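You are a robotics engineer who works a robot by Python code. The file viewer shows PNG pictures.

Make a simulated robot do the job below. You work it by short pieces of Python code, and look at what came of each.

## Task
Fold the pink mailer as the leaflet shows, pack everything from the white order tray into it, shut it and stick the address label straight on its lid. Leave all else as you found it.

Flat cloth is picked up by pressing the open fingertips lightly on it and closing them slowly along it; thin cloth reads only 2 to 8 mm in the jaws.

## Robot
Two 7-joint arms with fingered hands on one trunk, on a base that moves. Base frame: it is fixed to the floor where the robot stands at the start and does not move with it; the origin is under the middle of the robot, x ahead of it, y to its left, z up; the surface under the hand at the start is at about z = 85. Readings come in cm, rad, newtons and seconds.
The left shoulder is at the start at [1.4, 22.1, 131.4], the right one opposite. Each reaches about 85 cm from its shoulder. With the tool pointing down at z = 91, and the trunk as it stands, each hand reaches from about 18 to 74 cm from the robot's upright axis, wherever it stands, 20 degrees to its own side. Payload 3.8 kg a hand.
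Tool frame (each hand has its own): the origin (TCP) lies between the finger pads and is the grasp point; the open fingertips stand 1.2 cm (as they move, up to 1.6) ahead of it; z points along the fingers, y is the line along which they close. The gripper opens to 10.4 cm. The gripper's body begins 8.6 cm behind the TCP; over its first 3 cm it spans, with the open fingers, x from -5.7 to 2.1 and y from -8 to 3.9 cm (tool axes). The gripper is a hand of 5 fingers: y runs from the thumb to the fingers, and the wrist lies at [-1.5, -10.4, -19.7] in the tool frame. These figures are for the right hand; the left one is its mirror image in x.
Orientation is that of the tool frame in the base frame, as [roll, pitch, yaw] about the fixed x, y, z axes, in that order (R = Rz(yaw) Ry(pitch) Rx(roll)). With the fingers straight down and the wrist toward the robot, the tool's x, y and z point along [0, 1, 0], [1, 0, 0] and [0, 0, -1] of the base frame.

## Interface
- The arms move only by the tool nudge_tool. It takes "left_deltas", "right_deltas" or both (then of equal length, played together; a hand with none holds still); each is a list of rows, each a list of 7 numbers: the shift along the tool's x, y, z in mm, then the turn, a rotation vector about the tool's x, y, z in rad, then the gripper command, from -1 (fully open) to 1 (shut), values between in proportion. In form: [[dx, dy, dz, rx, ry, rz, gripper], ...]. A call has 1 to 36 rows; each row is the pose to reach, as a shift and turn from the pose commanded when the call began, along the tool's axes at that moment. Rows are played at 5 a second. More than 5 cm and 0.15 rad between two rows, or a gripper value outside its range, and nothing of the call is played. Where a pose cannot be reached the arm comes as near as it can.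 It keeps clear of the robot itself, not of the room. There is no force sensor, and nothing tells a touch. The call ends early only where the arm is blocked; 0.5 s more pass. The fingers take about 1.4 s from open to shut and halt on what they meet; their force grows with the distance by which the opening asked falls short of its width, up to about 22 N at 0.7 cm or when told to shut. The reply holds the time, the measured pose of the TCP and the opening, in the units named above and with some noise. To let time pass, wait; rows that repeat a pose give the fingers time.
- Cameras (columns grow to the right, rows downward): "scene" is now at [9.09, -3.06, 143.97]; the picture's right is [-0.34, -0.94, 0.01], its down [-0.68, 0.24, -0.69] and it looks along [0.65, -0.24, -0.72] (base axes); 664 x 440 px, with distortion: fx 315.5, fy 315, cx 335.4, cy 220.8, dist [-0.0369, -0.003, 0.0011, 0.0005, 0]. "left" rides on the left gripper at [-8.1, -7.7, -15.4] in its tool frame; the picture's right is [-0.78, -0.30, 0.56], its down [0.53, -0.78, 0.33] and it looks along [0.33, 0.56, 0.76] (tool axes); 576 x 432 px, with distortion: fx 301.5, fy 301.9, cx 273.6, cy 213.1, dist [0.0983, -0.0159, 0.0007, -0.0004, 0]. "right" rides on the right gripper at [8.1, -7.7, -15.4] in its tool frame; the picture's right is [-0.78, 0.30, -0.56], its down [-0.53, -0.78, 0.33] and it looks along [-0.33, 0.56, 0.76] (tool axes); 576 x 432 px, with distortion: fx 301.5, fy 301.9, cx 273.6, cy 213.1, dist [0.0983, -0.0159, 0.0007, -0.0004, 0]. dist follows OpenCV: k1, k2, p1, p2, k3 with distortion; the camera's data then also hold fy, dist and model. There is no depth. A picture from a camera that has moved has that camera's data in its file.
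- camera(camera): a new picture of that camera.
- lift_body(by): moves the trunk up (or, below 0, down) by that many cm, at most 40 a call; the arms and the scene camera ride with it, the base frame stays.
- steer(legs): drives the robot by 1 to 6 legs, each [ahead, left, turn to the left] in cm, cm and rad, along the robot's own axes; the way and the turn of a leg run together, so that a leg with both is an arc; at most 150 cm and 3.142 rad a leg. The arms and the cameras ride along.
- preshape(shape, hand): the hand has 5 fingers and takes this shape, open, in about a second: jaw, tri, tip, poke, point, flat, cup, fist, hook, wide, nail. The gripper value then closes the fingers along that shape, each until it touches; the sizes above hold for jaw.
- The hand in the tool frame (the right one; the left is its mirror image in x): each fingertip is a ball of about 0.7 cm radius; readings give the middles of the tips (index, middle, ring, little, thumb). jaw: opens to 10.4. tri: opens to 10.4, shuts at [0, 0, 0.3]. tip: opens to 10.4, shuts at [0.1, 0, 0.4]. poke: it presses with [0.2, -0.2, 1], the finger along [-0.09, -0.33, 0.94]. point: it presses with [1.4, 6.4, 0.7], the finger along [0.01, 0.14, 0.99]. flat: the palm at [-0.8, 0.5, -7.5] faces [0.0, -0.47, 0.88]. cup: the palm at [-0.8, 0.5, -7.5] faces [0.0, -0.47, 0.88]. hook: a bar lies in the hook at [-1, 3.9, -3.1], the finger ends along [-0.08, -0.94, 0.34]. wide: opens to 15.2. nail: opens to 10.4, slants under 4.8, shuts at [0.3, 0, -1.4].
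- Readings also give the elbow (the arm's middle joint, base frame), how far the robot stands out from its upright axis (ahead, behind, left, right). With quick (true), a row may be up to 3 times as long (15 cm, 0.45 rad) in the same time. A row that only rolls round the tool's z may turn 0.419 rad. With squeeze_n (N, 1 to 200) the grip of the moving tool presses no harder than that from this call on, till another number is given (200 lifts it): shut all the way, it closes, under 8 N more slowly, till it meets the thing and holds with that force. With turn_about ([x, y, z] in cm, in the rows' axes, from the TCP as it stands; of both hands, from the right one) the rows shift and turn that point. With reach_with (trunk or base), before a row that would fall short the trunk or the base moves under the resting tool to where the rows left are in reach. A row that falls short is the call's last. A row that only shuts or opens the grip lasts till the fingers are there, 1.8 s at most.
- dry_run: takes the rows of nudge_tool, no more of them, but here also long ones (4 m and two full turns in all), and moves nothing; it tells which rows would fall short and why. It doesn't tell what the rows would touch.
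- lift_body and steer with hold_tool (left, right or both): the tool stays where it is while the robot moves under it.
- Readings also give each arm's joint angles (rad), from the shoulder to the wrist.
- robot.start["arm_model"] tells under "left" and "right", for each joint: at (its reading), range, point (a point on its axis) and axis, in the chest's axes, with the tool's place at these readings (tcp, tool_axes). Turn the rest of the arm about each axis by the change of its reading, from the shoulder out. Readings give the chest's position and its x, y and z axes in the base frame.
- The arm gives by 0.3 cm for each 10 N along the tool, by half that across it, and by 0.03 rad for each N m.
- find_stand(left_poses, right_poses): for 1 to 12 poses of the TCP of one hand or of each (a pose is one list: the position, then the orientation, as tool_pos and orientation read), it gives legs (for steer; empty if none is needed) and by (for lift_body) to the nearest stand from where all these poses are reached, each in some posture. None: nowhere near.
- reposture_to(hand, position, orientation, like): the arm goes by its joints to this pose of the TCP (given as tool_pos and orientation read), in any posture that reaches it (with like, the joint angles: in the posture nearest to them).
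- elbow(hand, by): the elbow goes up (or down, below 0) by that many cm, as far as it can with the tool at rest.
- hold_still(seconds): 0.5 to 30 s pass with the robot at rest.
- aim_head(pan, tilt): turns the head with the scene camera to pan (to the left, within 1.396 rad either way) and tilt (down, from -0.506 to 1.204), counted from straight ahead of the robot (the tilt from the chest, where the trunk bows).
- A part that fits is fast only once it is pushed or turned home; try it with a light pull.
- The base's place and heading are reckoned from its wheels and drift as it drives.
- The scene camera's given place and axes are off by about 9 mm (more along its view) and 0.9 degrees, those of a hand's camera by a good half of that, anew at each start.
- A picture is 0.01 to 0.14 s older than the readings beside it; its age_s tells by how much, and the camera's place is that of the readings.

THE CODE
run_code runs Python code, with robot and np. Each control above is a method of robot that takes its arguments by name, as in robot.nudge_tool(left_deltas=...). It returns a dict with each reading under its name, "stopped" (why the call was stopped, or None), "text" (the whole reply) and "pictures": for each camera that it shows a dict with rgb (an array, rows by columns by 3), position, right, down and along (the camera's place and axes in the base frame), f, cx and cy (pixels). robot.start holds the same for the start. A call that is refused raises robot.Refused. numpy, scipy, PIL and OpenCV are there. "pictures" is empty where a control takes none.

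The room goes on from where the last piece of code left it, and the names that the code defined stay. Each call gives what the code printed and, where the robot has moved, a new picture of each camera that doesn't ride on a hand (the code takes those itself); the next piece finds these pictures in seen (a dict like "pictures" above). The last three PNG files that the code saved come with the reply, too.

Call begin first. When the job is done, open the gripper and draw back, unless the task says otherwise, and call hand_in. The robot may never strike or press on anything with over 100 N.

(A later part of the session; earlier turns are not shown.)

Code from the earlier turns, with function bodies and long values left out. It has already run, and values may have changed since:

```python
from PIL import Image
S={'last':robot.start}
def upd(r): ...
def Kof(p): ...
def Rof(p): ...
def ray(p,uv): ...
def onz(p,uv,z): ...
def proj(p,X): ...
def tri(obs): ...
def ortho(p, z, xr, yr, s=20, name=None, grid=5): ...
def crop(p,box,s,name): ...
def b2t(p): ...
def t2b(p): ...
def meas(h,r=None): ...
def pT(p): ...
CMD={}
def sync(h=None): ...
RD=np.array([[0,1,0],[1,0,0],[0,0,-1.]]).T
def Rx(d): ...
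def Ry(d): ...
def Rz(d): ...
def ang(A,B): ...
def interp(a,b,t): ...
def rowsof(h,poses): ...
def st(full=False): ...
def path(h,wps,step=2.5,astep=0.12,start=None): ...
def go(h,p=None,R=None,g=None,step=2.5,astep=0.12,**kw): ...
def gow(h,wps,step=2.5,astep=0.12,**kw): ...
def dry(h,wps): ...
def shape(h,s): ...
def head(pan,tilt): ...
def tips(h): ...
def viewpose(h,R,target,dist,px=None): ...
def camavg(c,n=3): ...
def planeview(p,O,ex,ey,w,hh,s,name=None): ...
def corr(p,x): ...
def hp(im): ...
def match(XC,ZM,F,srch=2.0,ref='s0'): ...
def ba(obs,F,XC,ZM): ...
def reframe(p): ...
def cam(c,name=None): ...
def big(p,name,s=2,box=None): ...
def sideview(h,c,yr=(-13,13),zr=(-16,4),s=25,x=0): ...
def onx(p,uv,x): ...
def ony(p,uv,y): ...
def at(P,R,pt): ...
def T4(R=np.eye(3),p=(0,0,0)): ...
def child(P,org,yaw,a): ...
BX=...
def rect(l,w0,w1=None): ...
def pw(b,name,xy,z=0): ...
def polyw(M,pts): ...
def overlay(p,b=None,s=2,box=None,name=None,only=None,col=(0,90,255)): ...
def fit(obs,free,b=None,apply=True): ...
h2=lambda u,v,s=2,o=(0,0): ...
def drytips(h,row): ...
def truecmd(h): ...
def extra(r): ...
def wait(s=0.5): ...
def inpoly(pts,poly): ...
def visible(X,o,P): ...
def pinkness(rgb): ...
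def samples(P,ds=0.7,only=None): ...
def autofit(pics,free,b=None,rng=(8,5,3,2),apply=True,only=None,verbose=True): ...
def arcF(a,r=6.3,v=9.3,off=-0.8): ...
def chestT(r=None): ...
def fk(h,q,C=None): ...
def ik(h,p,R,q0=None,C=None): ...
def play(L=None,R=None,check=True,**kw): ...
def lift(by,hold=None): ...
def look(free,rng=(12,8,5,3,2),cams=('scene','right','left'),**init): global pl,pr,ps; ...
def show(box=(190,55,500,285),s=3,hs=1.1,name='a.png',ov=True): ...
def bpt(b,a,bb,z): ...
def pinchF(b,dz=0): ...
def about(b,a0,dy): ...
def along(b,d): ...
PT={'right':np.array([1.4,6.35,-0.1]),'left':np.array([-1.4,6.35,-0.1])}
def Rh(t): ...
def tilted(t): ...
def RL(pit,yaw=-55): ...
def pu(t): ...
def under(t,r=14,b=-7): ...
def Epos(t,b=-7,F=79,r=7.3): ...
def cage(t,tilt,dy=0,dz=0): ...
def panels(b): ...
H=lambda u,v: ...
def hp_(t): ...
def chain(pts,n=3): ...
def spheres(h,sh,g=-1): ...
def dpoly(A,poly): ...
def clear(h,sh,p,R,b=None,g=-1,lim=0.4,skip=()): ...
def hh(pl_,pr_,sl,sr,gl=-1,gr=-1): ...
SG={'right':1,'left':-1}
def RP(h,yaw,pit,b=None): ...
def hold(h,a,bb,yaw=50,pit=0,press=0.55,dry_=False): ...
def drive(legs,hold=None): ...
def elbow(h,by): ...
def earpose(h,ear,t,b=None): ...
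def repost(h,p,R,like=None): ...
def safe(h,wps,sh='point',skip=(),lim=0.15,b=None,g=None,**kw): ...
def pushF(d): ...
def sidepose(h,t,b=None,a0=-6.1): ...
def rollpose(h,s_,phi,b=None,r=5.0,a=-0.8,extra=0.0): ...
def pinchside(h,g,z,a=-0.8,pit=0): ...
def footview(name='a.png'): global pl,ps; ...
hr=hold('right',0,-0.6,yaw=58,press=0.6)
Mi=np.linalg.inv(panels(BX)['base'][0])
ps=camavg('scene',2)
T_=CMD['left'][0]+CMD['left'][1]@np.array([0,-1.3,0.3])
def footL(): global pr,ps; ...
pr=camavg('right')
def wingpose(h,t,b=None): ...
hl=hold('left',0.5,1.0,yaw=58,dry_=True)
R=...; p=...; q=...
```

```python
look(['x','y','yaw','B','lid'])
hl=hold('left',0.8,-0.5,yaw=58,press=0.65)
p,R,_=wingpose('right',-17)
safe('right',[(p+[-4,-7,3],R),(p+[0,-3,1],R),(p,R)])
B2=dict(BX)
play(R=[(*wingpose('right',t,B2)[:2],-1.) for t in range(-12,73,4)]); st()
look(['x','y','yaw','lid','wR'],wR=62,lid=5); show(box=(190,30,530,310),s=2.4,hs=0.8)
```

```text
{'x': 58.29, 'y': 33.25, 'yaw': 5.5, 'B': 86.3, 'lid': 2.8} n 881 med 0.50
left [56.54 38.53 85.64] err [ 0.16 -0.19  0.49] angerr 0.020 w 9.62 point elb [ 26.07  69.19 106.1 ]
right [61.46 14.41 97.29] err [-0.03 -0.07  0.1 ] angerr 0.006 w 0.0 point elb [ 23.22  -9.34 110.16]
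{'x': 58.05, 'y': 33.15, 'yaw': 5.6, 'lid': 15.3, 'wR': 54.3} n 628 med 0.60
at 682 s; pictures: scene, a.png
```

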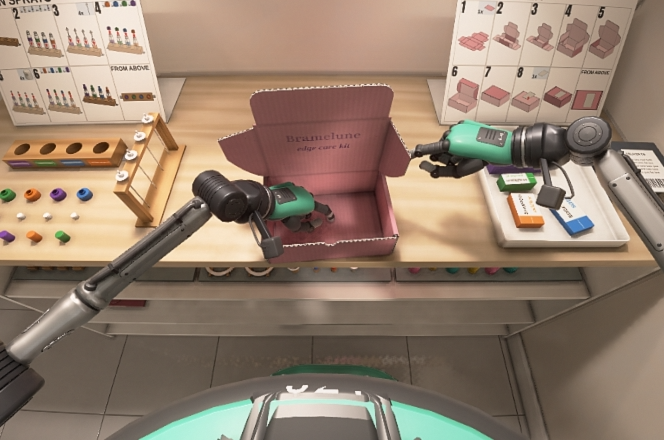

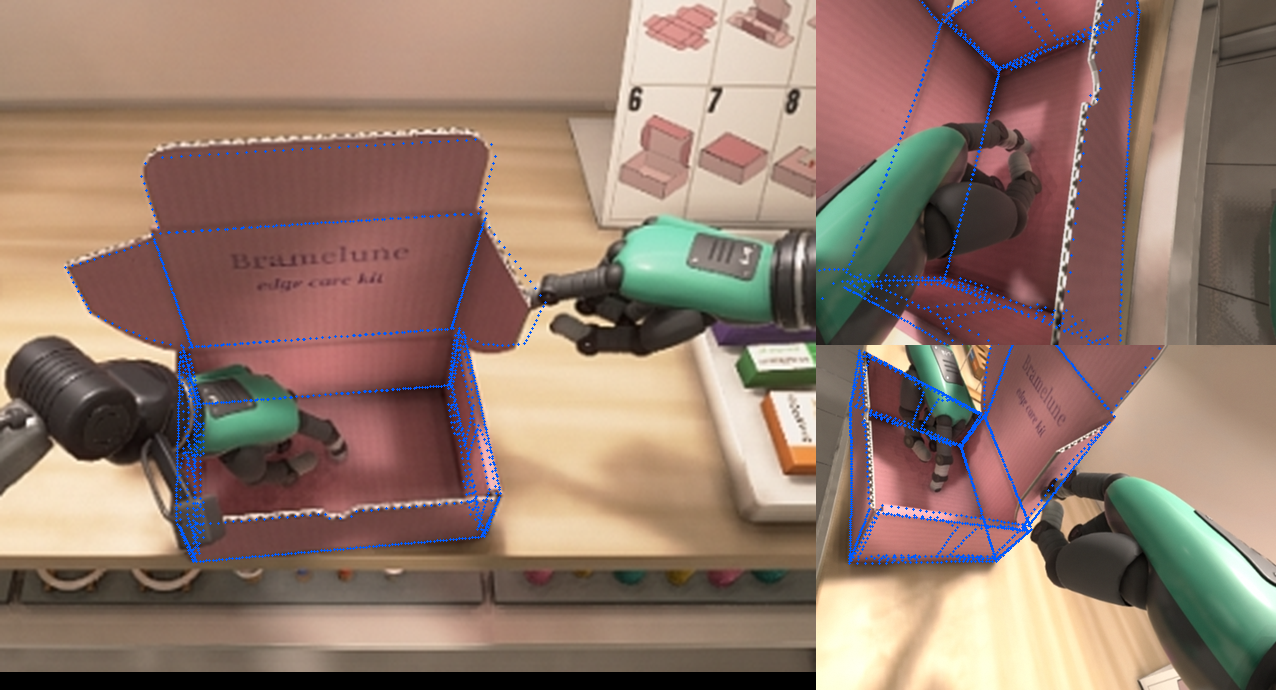

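```python
def wp2(h,t): return (*wingpose(h,t,{**B2,'lid':B2['lid']+np.interp(t,[72,100,140],[1,3,-2])})[:2],-1.)
play(R=[wp2('right',t) for t in list(range(76,141,5))+[144,146,146]]); st()
look(['x','y','yaw','lid','wR'],wR=140,lid=-2); show(box=(190,30,530,310),s=2.4,hs=0.8)
play(R=[wp2('right',t) for t in range(138,80,-8)]); go('right',CMD['right'][0]+[-3,-5,0])
look(['x','y','yaw','lid','wR'],wR=96,lid=3); show(box=(190,30,530,310),s=2.4,hs=0.8,name='b.png')
```

```text
left [56.62 38.65 85.64] err [ 0.24 -0.06  0.49] angerr 0.020 w 0.0 point elb [ 25.82  68.99 106.01]
right [58.64 23.14 98.24] err [-0.08  0.   -0.01] angerr 0.005 w 9.6 point elb [ 21.43  -3.1  105.12]
{'x': 58.35, 'y': 33.29, 'yaw': 6.4, 'lid': 4.5, 'wR': 146.3} n 476 med 0.55
{'x': 58.35, 'y': 33.25, 'yaw': 6.6, 'lid': 2.0, 'wR': 97.1} n 677 med 0.50
at 689 s; pictures: scene, a.png, b.png
```

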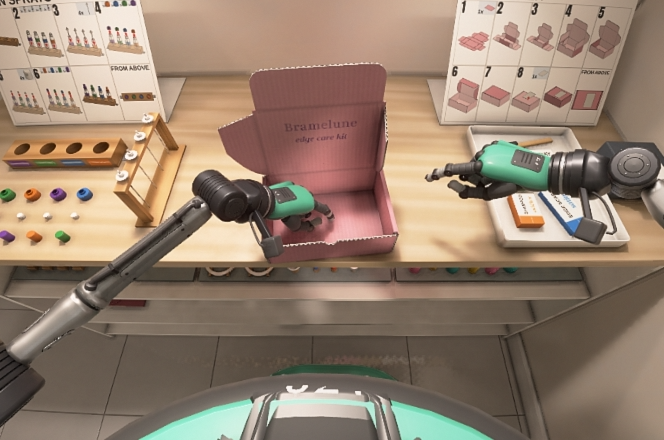

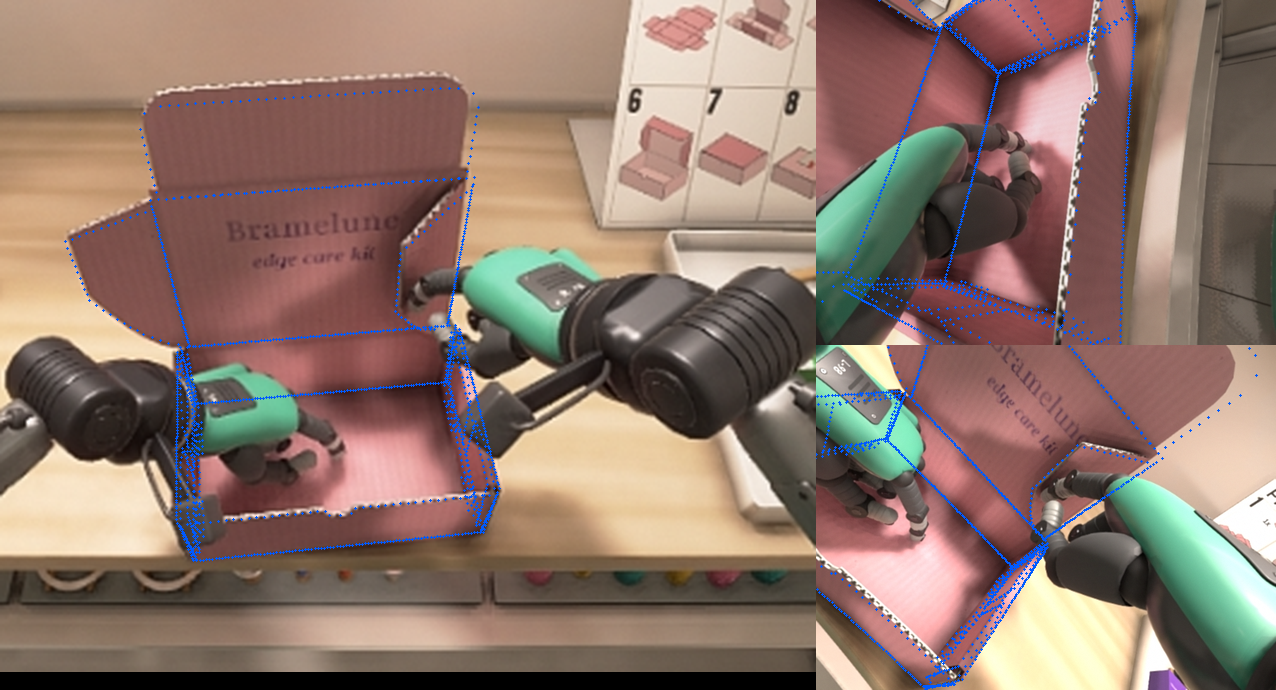

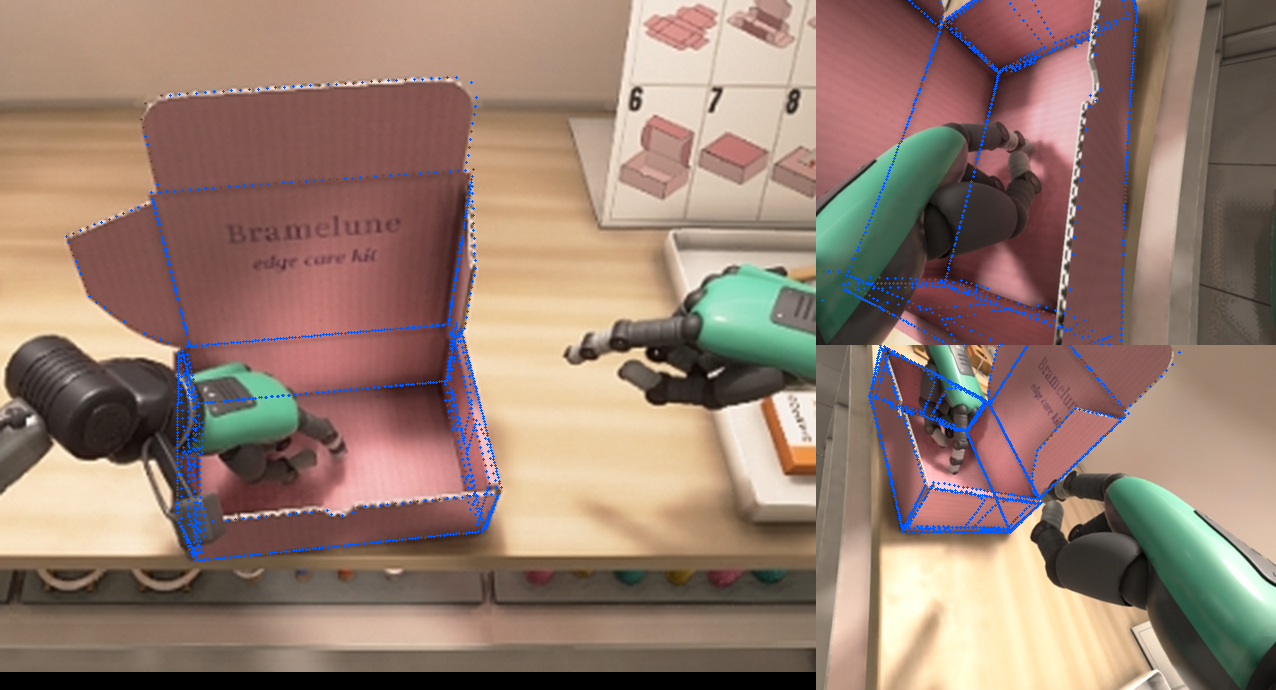

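```python
safe('left',[(hl[0]+[0,0,3],),(hl[0]+[-2,0,12],),((54,56,100),RP('left',65,15))],skip=[('tip','base'),('tip','table'),('fingers','iL')])
R=RP('right',50,0); p=at(bpt(BX,0.3,0.5,0.75),R,PT['right'])
safe('right',[(p+[-3,-6,13],R),(p+[-2,0,10],R),(p+[0,0,1],R)],skip=[('tip','base')]); go('right',p-[0,0,0.65],step=0.6); hr=(p,R)
look(['x','y','yaw','B','lid']); B2=dict(BX)
p,R,_=wingpose('left',-17)
safe('left',[(p+[-4,7,3],R),(p+[0,3,1],R),(p,R)])
play(L=[(*wingpose('left',t,B2)[:2],-1.) for t in range(-12,73,4)])
look(None); show(box=(130,30,470,310),s=2.4,hs=0.8,ov=False)
```

```text
{'x': 58.26, 'y': 33.66, 'yaw': 6.4, 'B': 88.5, 'lid': 0.8} n 600 med 0.45
at 706 s; pictures: scene, a.png
```

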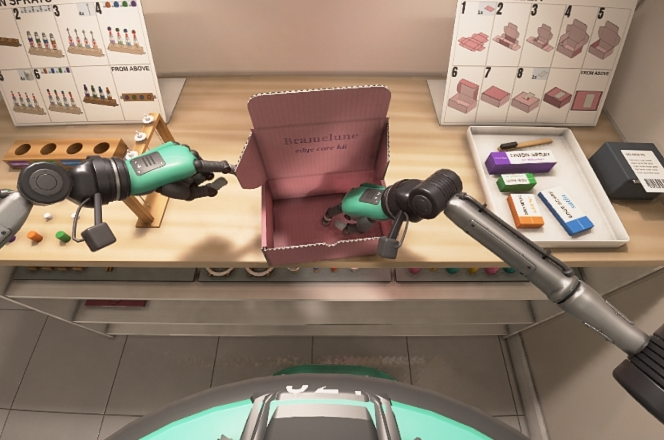

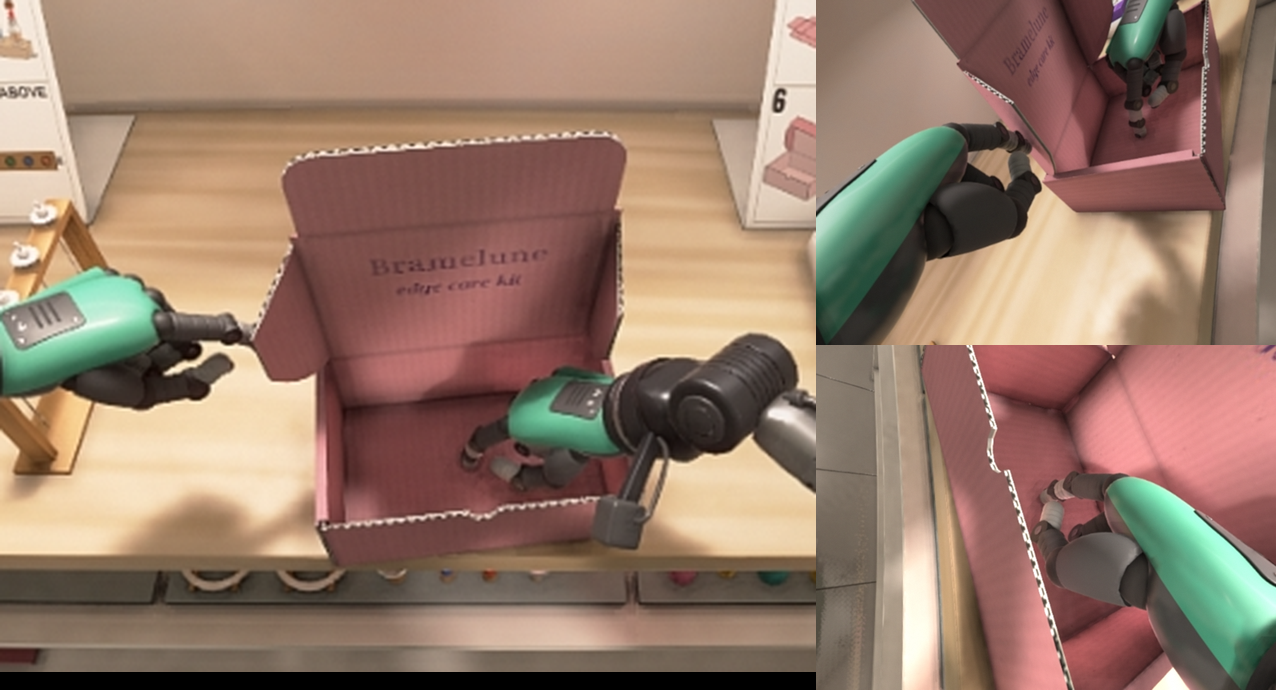

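```python
def wingpose(h,t,b=None):
    k='wL' if h=='left' else 'wR'; b=dict(b or BX); b[k]=t
    yaw=np.interp(t,[0,45,90,140],[78,70,50,33]); pit=np.interp(t,[0,72,90,140],[25,21,18,8])
    R=RP(h,yaw,pit,b); return at(pw(b,k,(5.5,SG[h]*7.0),-0.8),R,PT[h]),R,b
print(clear('left','point',*wingpose('left',145,B2),skip=[('tip','wL')]))
play(L=[wp2('left',t) for t in list(range(76,141,5))+[144,145,145]+list(range(138,80,-8))]); go('left',CMD['left'][0]+[-2,5,0])
look(['x','y','yaw','lid','wL','wR'],wL=96,lid=2); show(box=(130,30,470,310),s=2.4,hs=0.8); st(True)
```

```text
{}
{'x': 58.43, 'y': 33.53, 'yaw': 6.2, 'lid': 1.8, 'wL': 94.2, 'wR': 99.5} n 599 med 0.56
left [54.43 56.68 97.06] err [ 0.14  0.17 -0.15] angerr 0.006 w 9.62 point elb [ 14.28  81.55 118.09]
   q [-0.508, 1.119, 0.143, 2.121, 1.616, -0.571, -0.742] z [ 0.23 -0.25 -0.94] y [ 0.64 -0.69  0.33]
right [56.61 27.76 85.64] err [0.35 0.06 0.49] angerr 0.025 w 0.02 point elb [ 26.69  -3.53 107.13]
   q [0.356, 0.585, -0.812, 1.778, 0.81, -0.934, -0.271] z [ 0.01  0.02 -1.  ] y [0.55 0.83 0.02]
chest [ 13.18  32.97 130.45] [0.9275, -0.3735, -0.0186] base [15.72 32.83  0.  ] -0.01419999999999999 [-37.4, 8.3] [47.4, 33.7, 56.2, 44.3] t 712.5
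at 713 s; pictures: scene, a.png
```

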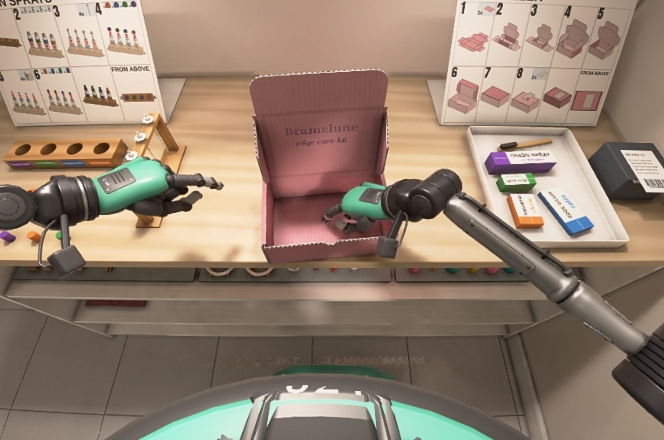

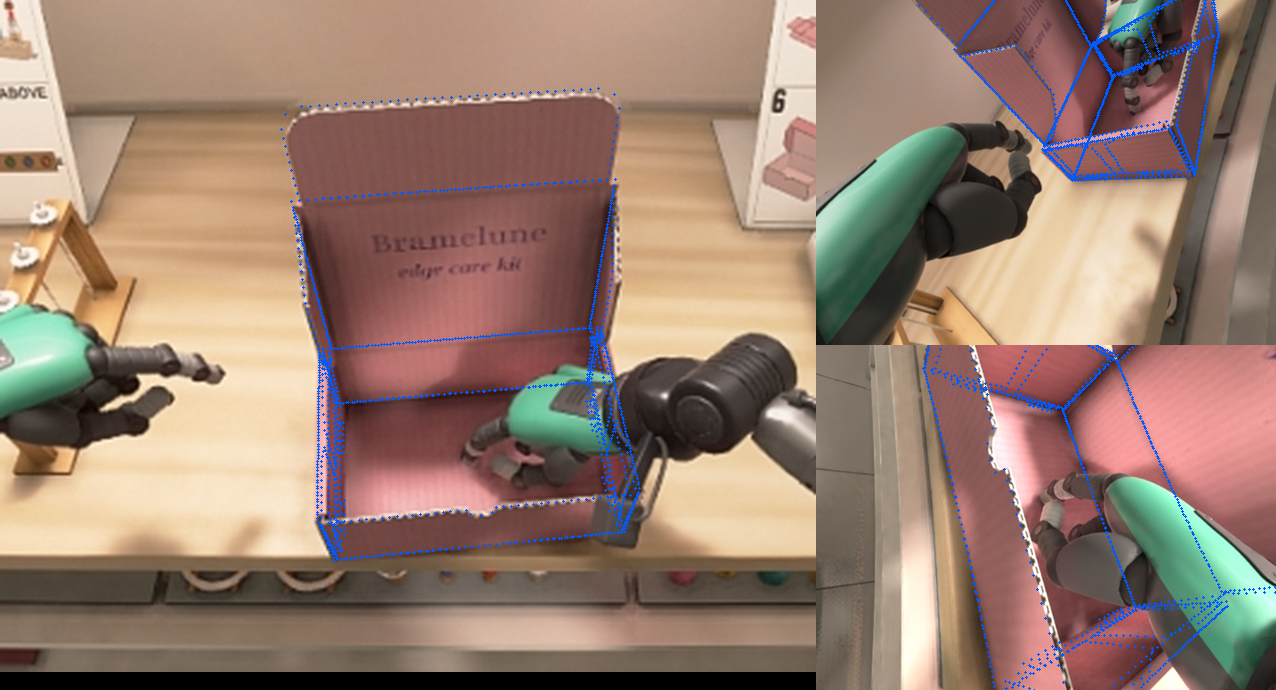

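```python
safe('right',[(hr[0]+[0,0,3],),(hr[0]+[-3,0,10],),((48,20,102),RP('right',35,0))],skip=[('tip','base'),('tip','table')])
shape('left','jaw'); shape('right','jaw'); wait(1); go('left',g=0.1); go('right',g=0.25)
look(['x','y','yaw','B','lid'])
def holdwall(h,a=-3.2,z=4.6):
    R=RP(h,90,0); return at(bpt(BX,a,-SG[h]*11.35,z),R,(0,0,0.3)),R
def tuckpose(psi,pit,r=3.2,b=None,yaw=0):
    b={**(b or BX),'tuck':psi}; R=RP('right',yaw,pit,b); return at(pw(b,'tuck',(r,0.0)),R,(0,0,0.3)),R,b
hw=holdwall('left'); print(clear('left','jaw',*hw,g=0.1,lim=1))
TP=[(0,5),(0,25),(20,48),(45,72),(70,80),(95,82),(115,82)]
for psi,pit in TP:
    p,R,b=tuckpose(psi,pit); print(psi,pit,p,clear('right','jaw',p,R,b,g=1,lim=0.3),round(hh(hw,(p,R),'jaw','jaw',1,1),1))
print(dry('right',[(tuckpose(0,5)[0]+[0,0,6],tuckpose(0,5)[1])]+[tuckpose(*t)[:2] for t in TP])[:300])
```

```text
{'x': 58.19, 'y': 33.52, 'yaw': 6.0, 'B': 91.7, 'lid': -1.8} n 910 med 0.52
{'palm/wL': -0.8}
0 5 [ 65.61  34.29 111.15] {'thumbtip/tuck': -0.2, 'tip/tuck': -0.2, 'index/tuck': 0.0, 'fingers/tuck': -0.3} 14.3
0 25 [ 65.51  34.28 111.12] {'thumbtip/tuck': -0.2, 'tip/tuck': -0.2, 'index/tuck': -0.8, 'fingers/tuck': -0.8} 12.0
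20 48 [ 64.33  34.16 110.85] {'thumbtip/tuck': -0.2, 'tip/tuck': -0.2, 'index/tuck': -0.8, 'fingers/tuck': -0.7} 10.2
45 72 [ 63.1   34.03 110.  ] {'thumbtip/tuck': -0.2, 'tip/tuck': -0.2, 'index/tuck': -0.8, 'fingers/tuck': -0.8} 6.6
70 80 [ 62.35  33.95 108.79] {'thumbtip/tuck': -0.2, 'tip/tuck': -0.2, 'index/tuck': -0.1, 'fingers/tuck': -0.5} 6.3
95 82 [ 62.17  33.93 107.41] {'thumbtip/tuck': -0.2, 'thumb/tuck': 0.1, 'tip/tuck': -0.2, 'fingers/tuck': -0.2} 5.6
115 82 [ 62.45  33.96 106.34] {'thumbtip/tuck': -0.3, 'thumb/tuck': -0.7, 'tip/tuck': -0.3, 'fingers/tuck': -0.3} 5.0
every row is in reach
right fingertips at the last pose, as now bent (base frame): [[71.4, 9.6, 108.9], [70.9, 8.0, 109.0], [70.1, 6.4, 109.0], [68.6, 5.3, 109.4], [70.4, 9.2, 103.6]]
at 722 s; pictures: scene
```

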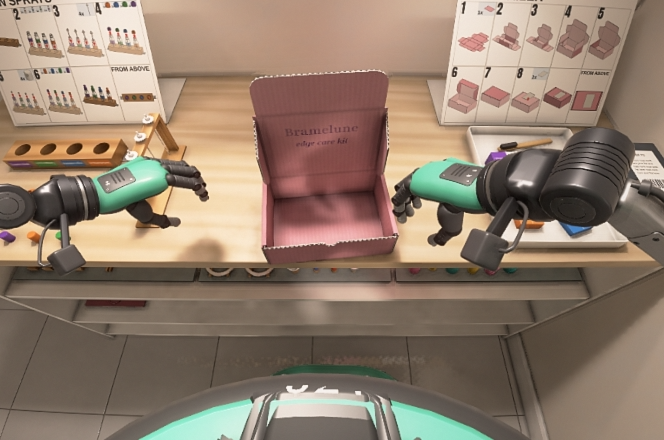

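```python
BX.update(B=88.5,lid=1.0,x=58.35)
hw=holdwall('left',-5.4)
safe('left',[(hw[0]+[-1,4,9],hw[1]),(hw[0]+[0,0,5],hw[1]),hw],'jaw'); go('left',g=1); wait(); go('left',hw[0]-[0,0,0.35]); st()
look(['x','y','yaw','lid']); B2=dict(BX)
TP=[(0,5),(0,14),(20,38),(45,62),(70,80),(95,88),(115,93)]
print([round(hh(hw,tuckpose(*t)[:2],'jaw','jaw',1,1),1) for t in TP],clear('right','jaw',*tuckpose(*TP[-1]),g=1,lim=1))
p,R,_=tuckpose(0,5)
safe('right',[((50,22,112),RP('right',15,0)),(p+[-5,-3,9],R),(p+[0,0,6.5],R),(p,R)],'jaw'); go('right',g=1); wait()
def tp_(psi): return (*tuckpose(psi,np.interp(psi,[t[0] for t in TP[1:]],[t[1] for t in TP[1:]]),b=B2)[:2],1.)
play(R=[(*tuckpose(0,10,b=B2)[:2],1.)]+[tp_(s) for s in range(0,56,5)]); st()
look(['x','y','yaw','lid','tuck'],tuck=50); show(box=(170,0,510,280),s=2.4,hs=0.8)
```

```text
left [51.88 44.27 90.1 ] err [0.08 0.02 0.4 ] angerr 0.006 w 0.34 jaw elb [ 26.31  74.88 110.66]
right [ 48.    20.05 102.19] err [0.   0.05 0.19] angerr 0.006 w 3.98 jaw elb [ 21.59 -13.28 114.49]
{'x': 58.62, 'y': 33.76, 'yaw': 9.4, 'lid': 4.7} n 530 med 0.52
[np.float64(14.3), np.float64(13.1), np.float64(10.7), np.float64(7.9), np.float64(5.1), np.float64(3.0), np.float64(1.8)] {'thumbtip/tuck': -0.3, 'thumb/tuck': -0.4, 'tip/tuck': -0.3, 'index/tuck': 0.6, 'fingers/tuck': -0.3}
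Traceback (most recent call last):
  File "code110", line 9, in <module>
    safe('right',[((50,22,112),RP('right',15,0)),(p+[-5,-3,9],R),(p+[0,0,6.5],R),(p,R)],'jaw'); go('right',g=1); wait()
    ~~~~^^^^^^^^^^^^^^^^^^^^^^^^^^^^^^^^^^^^^^^^^^^^^^^^^^^^^^^^^^^^^^^^^^^^^^^^^^^^^^^^^^^^^^
  File "code88", line 5, in safe
    gow(h,wps,**{'step':2,**kw})
    ~~~^^^^^^^^^^^^^^^^^^^^^^^^^
  File "code4", line 73, in gow
    return play(**{h[0].upper():path(h,wps,step,astep)},**kw)
  File "code38", line 29, in play
    if 'every row is in reach' not in tx.split('\n')[0] or 'fall short' in tx: raise RuntimeError('dry: '+tx.split('fingertips')[0][:500])
                                                                               ^^^^^^^^^^^^^^^^^^^^^^^^^^^^^^^^^^^^^^^^^^^^^^^^^^^^^^^^^^^
RuntimeError: dry: right hand would fall short: row 3, 4, 5 (row 3: joint 4 at its end (1 is at the shoulder); short by 1.7 cm and 0.052 rad; another posture of the arm reaches the last pose; with reach_with the robot looks for a place from which the rows are in reach)
right
at 729 s; pictures: scene
```

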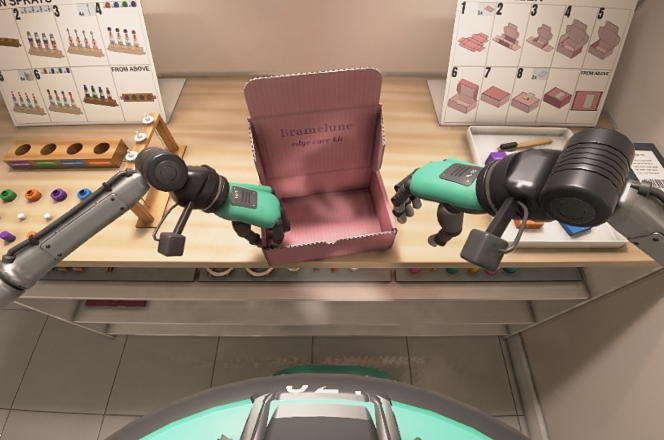

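```python
look(['x','y','yaw','lid','tuck'],lid=1.5,tuck=0); B2=dict(BX); show(box=(170,0,510,280),s=2.4,hs=0.8,name='b.png')
def tuckpose(psi,pit,r=3.2,b=None,yaw=0):
    b={**(b or BX),'tuck':psi}; R=RP('right',yaw,pit,b); return at(pw(b,'tuck',(r,-2.5)),R,(0,0,0.3)),R,b
print([round(hh(hw,tuckpose(*t)[:2],'jaw','jaw',1,1),1) for t in TP])
p,R,_=tuckpose(0,5)
safe('right',[((55,17,106),RP('right',20,0)),((60,18,118),RP('right',5,0)),(p+[0,0,6.5],R),(p,R)],'jaw')
look(None); show(box=(170,0,510,280),s=2.4,hs=0.8)
```

```text
{'x': 58.61, 'y': 33.74, 'yaw': 9.3, 'lid': 3.7, 'tuck': 3.8} n 533 med 0.50
[np.float64(16.0), np.float64(14.9), np.float64(12.6), np.float64(10.3), np.float64(5.7), np.float64(3.6), np.float64(2.5)]
at 734 s; pictures: scene, b.png, a.png
```

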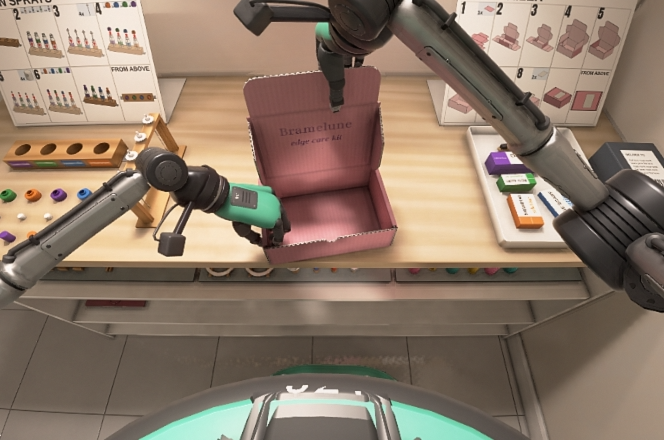

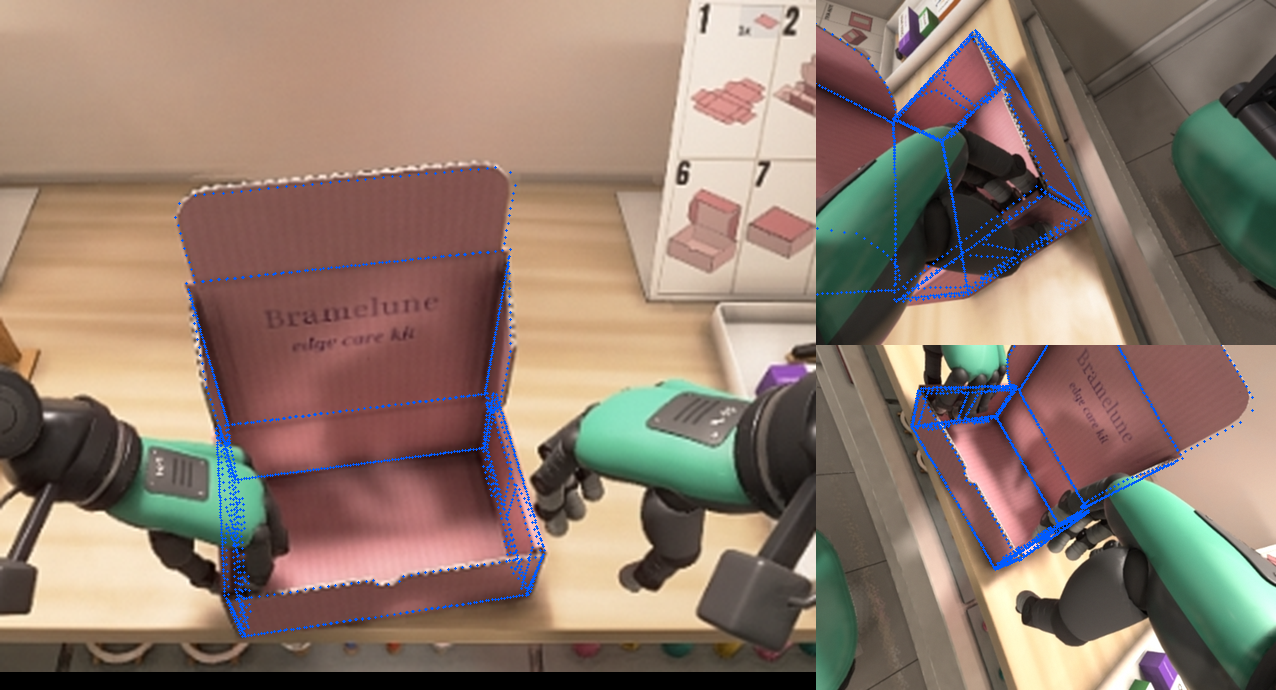

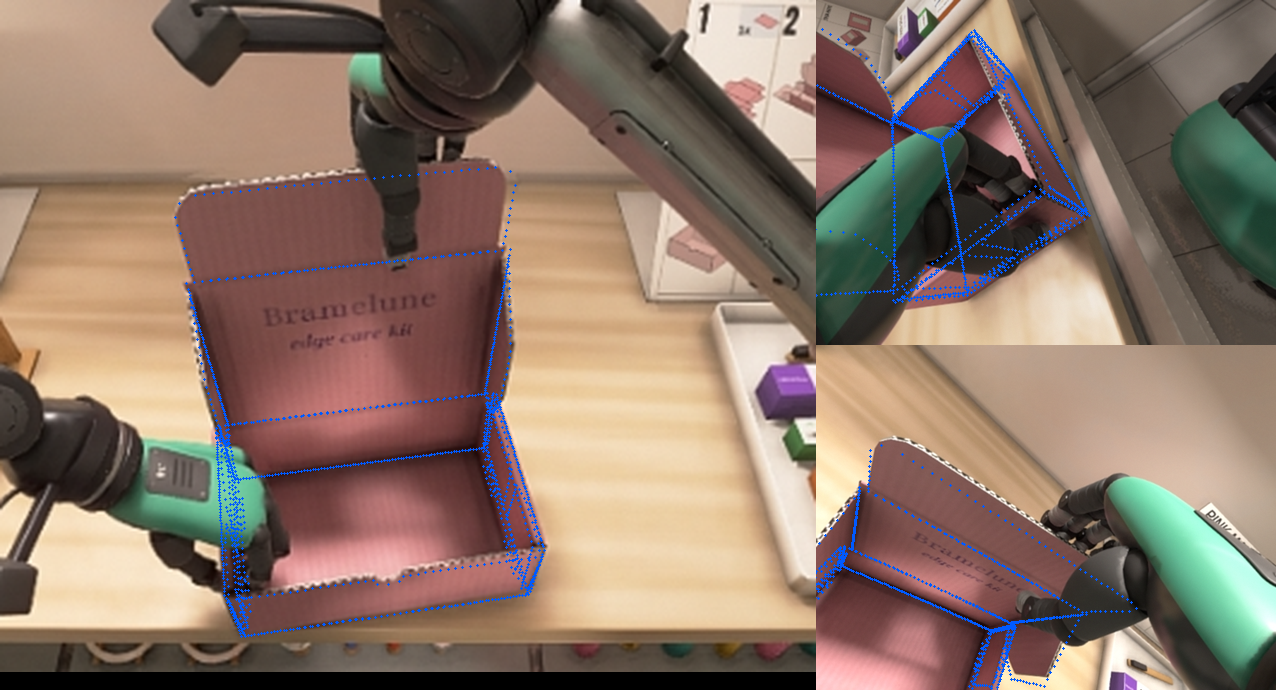

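```python
import inspect
st(True)
print(BX); print(B2)
ps=cam('scene','s.png'); pr=cam('right','r.png'); pl=cam('left','l.png')
```

```text
left [51.94 44.15 90.11] err [ 0.14 -0.1   0.41] angerr 0.003 w 0.32 jaw elb [ 26.31  74.88 110.66]
   q [0.316, 0.813, -0.668, 1.922, 1.278, -1.145, -0.841] z [ 0.  0. -1.] y [ 0.1  -0.99 -0.  ]
right [ 65.97  32.48 111.18] err [-0.1   0.06  0.05] angerr 0.005 w 3.98 jaw elb [ 40.54   3.28 114.84]
   q [0.937, 0.326, -0.89, 1.873, 0.431, -1.628, 0.817] z [ 0.09  0.02 -1.  ] y [0.98 0.16 0.09]
chest [ 13.06  33.   130.44] [0.9275, -0.3734, -0.0187] base [15.72 32.83  0.  ] -0.01419999999999999 [-37.4, 8.3] [56.6, 33.7, 50.1, 36.1] t 733.7
{'x': 58.611426450863895, 'y': 33.73912123616386, 'yaw': 9.283272561625271, 'z': 85.15, 'pitch': 0, 'roll': 0, 'F': 86.3249542495533, 'B': 88.5, 'lid': 3.7484141320949775, 'tuck': 3.8308525264257143, 'wL': 94.16763745848954, 'wR': 99.50628008183146, 'eFL': 90, 'eFR': 90, 'eBL': 90, 'eBR': 90, 'sL': 90, 'sR': 90, 'pL': 85, 'pR': 85, 'iL': 97, 'iR': 97, 'hm': 0, 'tip': 0}
{'x': 58.611426450863895, 'y': 33.73912123616386, 'yaw': 9.283272561625271, 'z': 85.15, 'pitch': 0, 'roll': 0, 'F': 86.3249542495533, 'B': 88.5, 'lid': 3.7484141320949775, 'tuck': 3.8308525264257143, 'wL': 94.16763745848954, 'wR': 99.50628008183146, 'eFL': 90, 'eFR': 90, 'eBL': 90, 'eBR': 90, 'sL': 90, 'sR': 90, 'pL': 85, 'pR': 85, 'iL': 97, 'iR': 97, 'hm': 0, 'tip': 0}
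at 734 s; pictures: s.png, r.png, l.png
```

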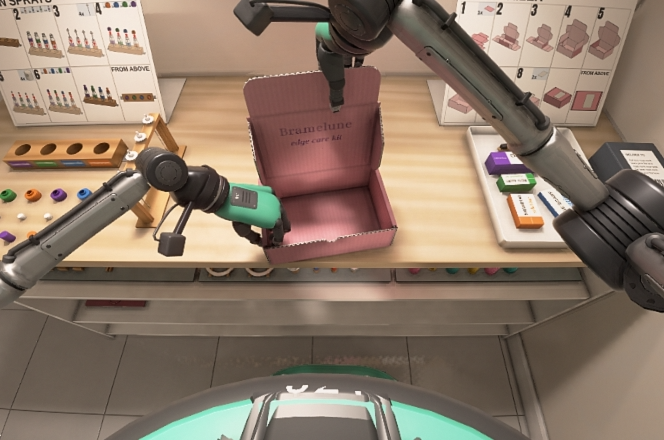

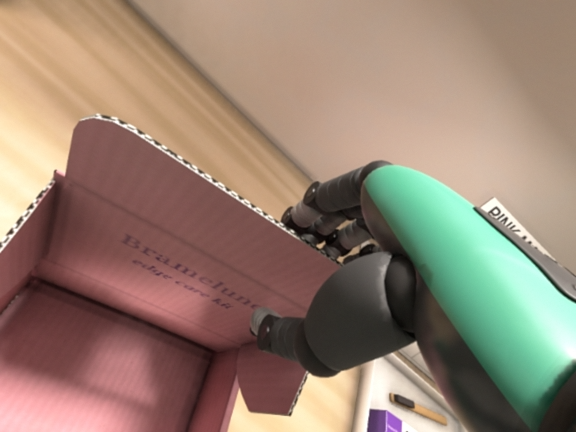

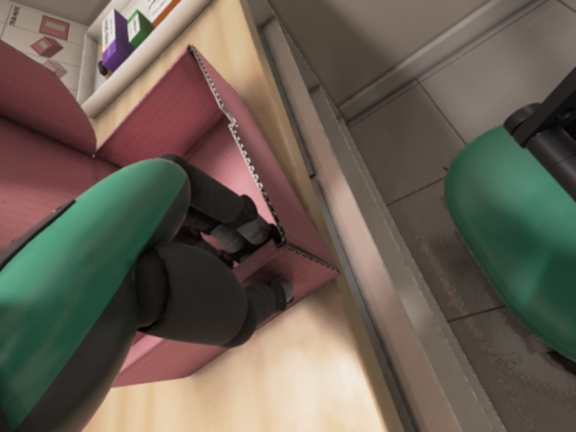

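```python
bsave=dict(BX)
look(['x','y','yaw','z','roll','pitch','lid','tuck','B'],rng=(8,5,3,2))
show()
```

```text
{'x': 58.98, 'y': 33.72, 'yaw': 10.3, 'z': 85.01, 'roll': -0.2, 'pitch': 0.8, 'lid': -0.4, 'tuck': 28.4, 'B': 91.3} n 577 med 0.33
at 734 s; pictures: a.png
```

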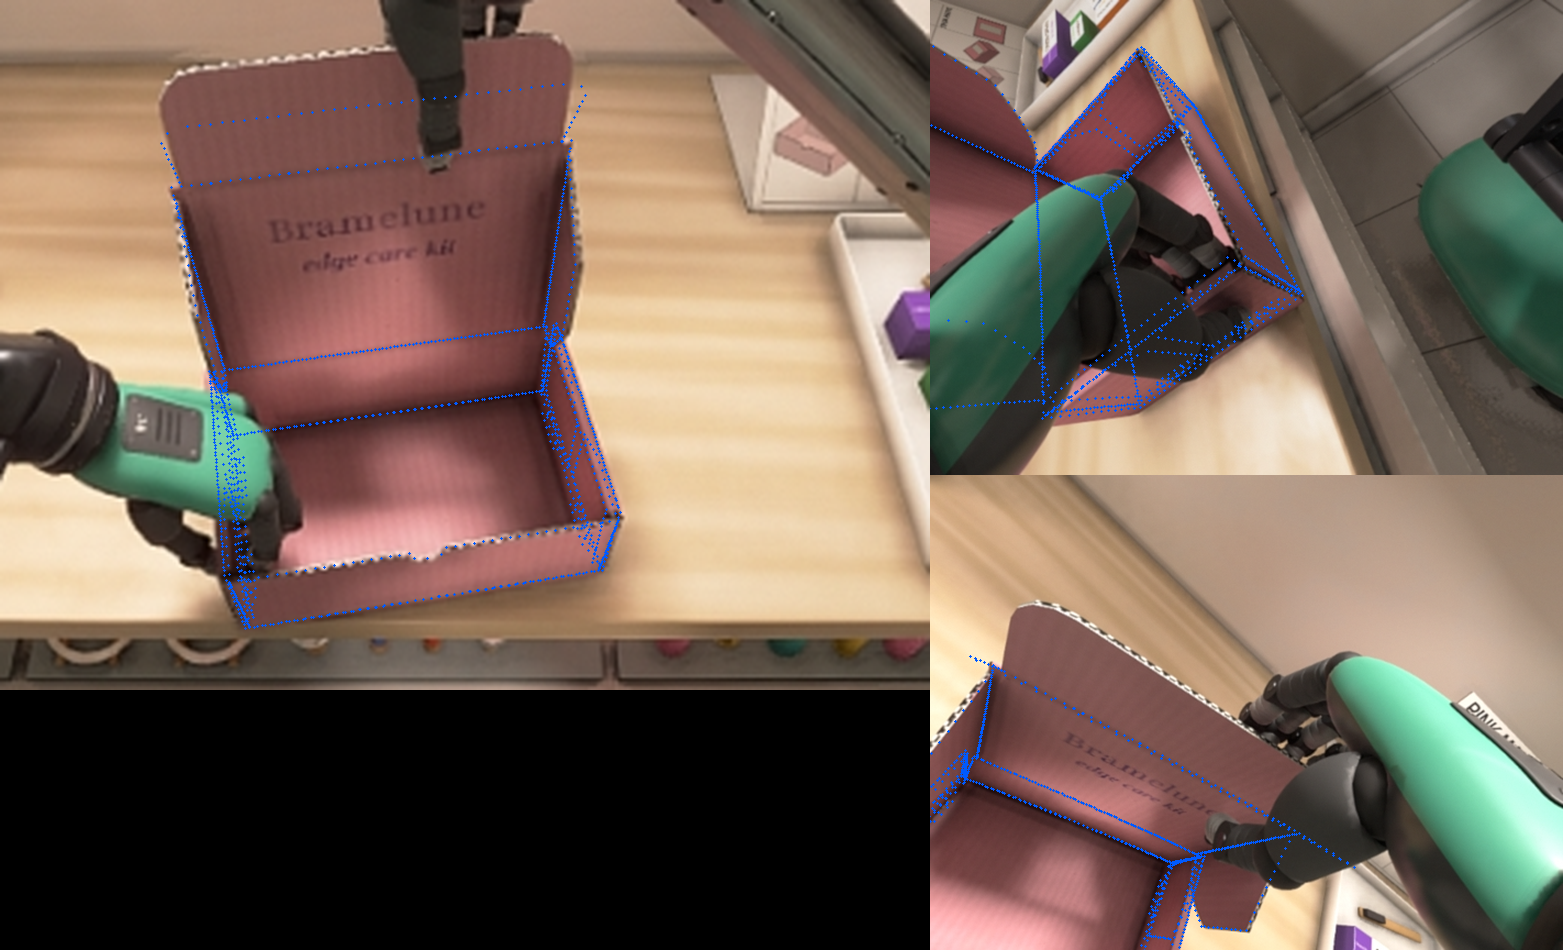

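```python
BX.update(tuck=0,z=85.15,pitch=0,roll=0,B=90,lid=0)
autofit([ps,pr,pl],['x','y','yaw','lid','tuck','B'],rng=(5,3,2))
show()
```

```text
{'x': 58.97, 'y': 33.77, 'yaw': 10.4, 'lid': -0.9, 'tuck': 26.7, 'B': 91.3} n 550 med 0.29
at 734 s; pictures: a.png
```

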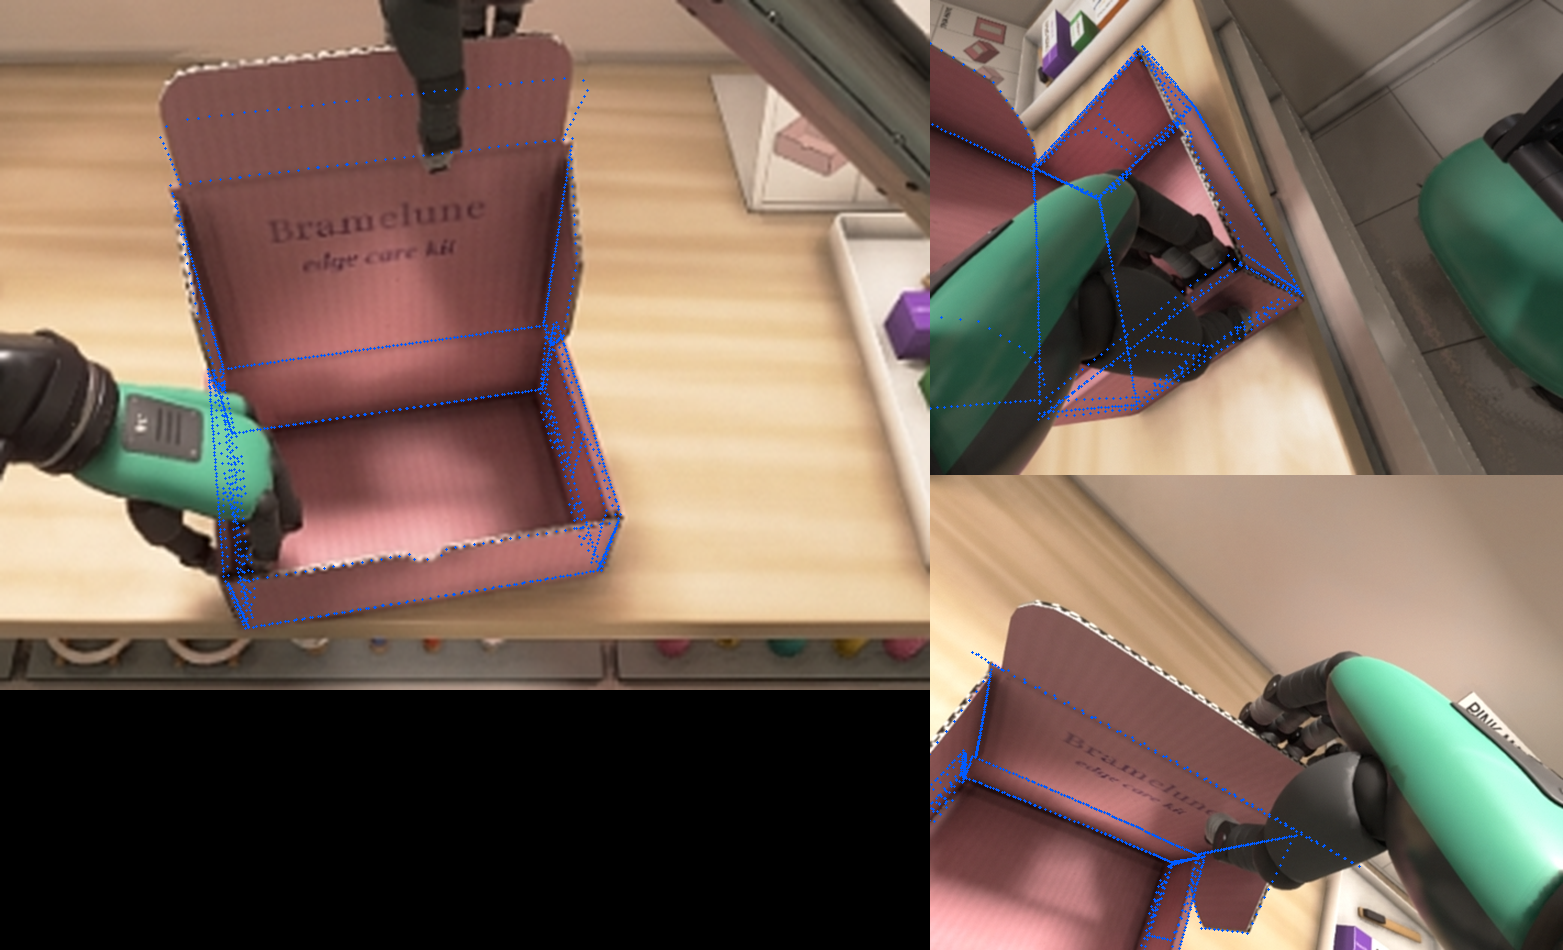

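```python
BX.update(tuck=0)
obs=[(ps,(190+181/3,55+72/3),'tuck',(6.7,8.8)),(ps,(190+545/3,55+35/3),'tuck',(6.7,-8.8)),(pr,((1033-930)/1.1,(603-475)/1.1),'tuck',(6.7,8.8)),
     (ps,(190+174/3,55+190/3),'lid',(15.15,10.78)),(ps,(190+570/3,55+143/3),'lid',(15.15,-10.78)),(pr,((991-930)/1.1,(664-475)/1.1),'lid',(15.15,10.78))]
fit(obs,['lid','tuck'])
print(tri([(ps,obs[0][1]),(pr,obs[2][1])]) if False else '')
show()
```

```text
{'lid': -0.75, 'tuck': 3.86} res [ 0.3  2.4 22.1  2.4  1.8  0.8]
at 734 s; pictures: a.png
```

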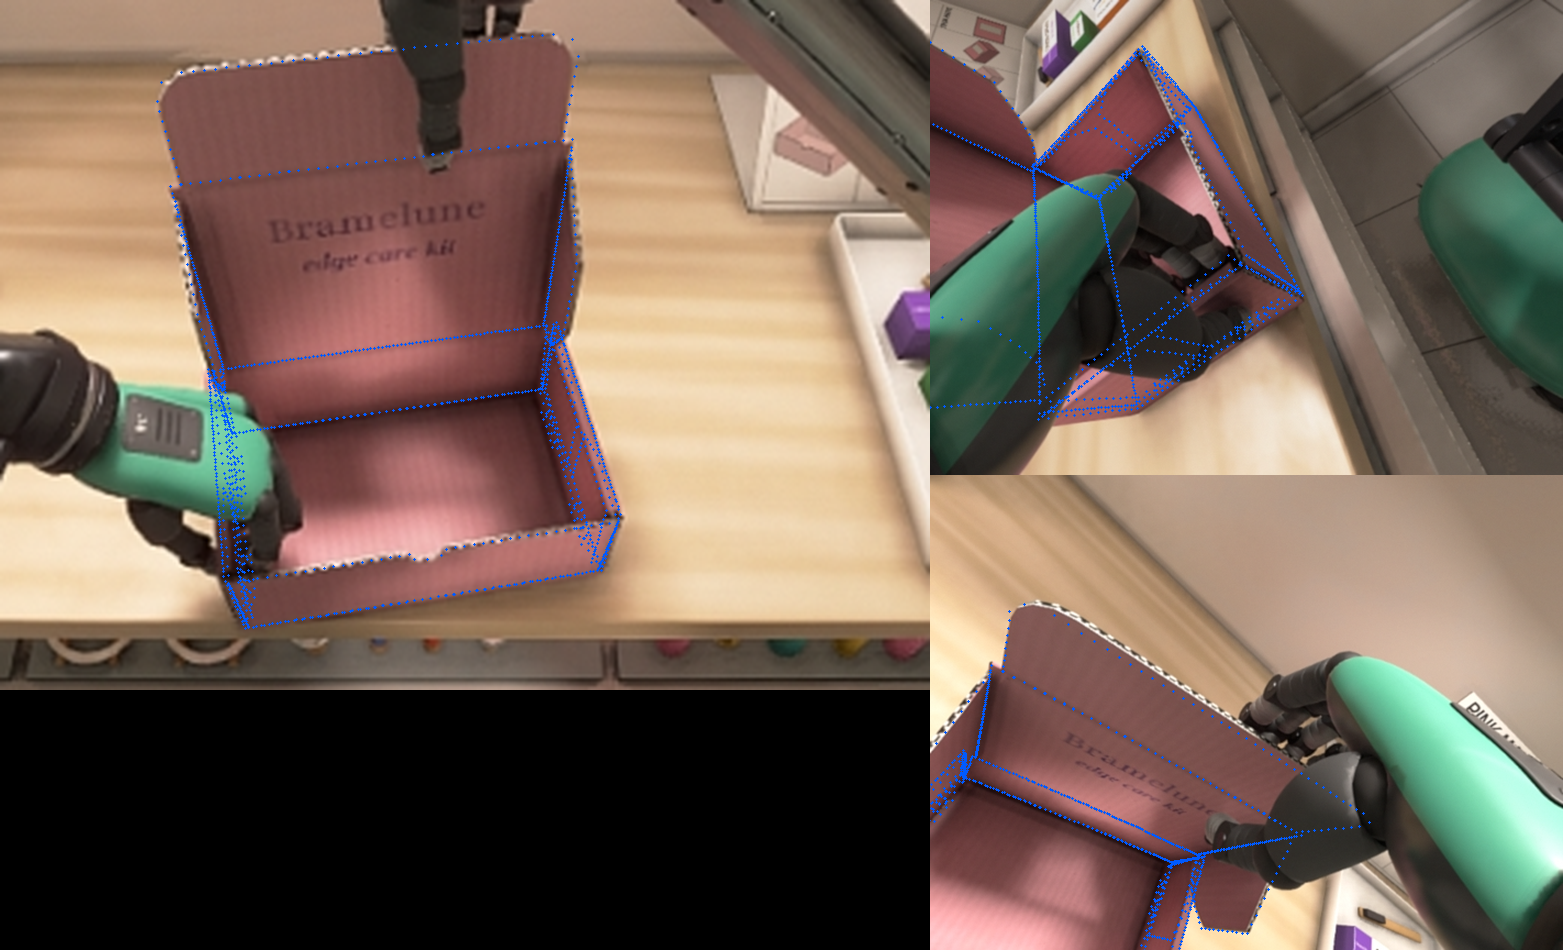

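```python
B2=dict(BX); B2['tuck']=2
def tp_(psi,b=None): return (*tuckpose(psi,np.interp(psi,[t[0] for t in TP[1:]],[t[1] for t in TP[1:]]),b=b or B2)[:2],1.)
print(TP)
p,R,_=tuckpose(2,5,b=B2); print(p, meas('right')[0])
go('right',p,R,step=1)
go('right',g=1); st()
play(R=[(*tuckpose(2,10,b=B2)[:2],1.)]+[tp_(s) for s in range(2,56,4)]); st()
look(['x','y','yaw','lid','B'],rng=(8,5,3,2),tuck=54); show()
```

```text
[(0, 5), (0, 14), (20, 38), (45, 62), (70, 80), (95, 88), (115, 93)]
[ 66.53  32.62 111.14] [ 65.97  32.48 111.18]
left [51.75 44.26 90.08] err [-0.05  0.01  0.38] angerr 0.002 w 0.3 jaw elb [ 26.31  74.88 110.66]
right [ 66.34  32.61 111.15] err [-0.19 -0.01  0.01] angerr 0.003 w 0.02 jaw elb [ 40.6    3.44 115.03]
left [51.92 44.32 90.07] err [0.12 0.08 0.37] angerr 0.002 w 0.26 jaw elb [ 26.34  74.92 110.5 ]
right [ 63.66  32.18 109.83] err [-0.2   0.05  0.22] angerr 0.016 w 0.02 jaw elb [ 29.03  -3.74 108.09]
{'x': 58.94, 'y': 33.75, 'yaw': 10.2, 'lid': -1.0, 'B': 92.6} n 313 med 0.57
at 740 s; pictures: scene, a.png
```

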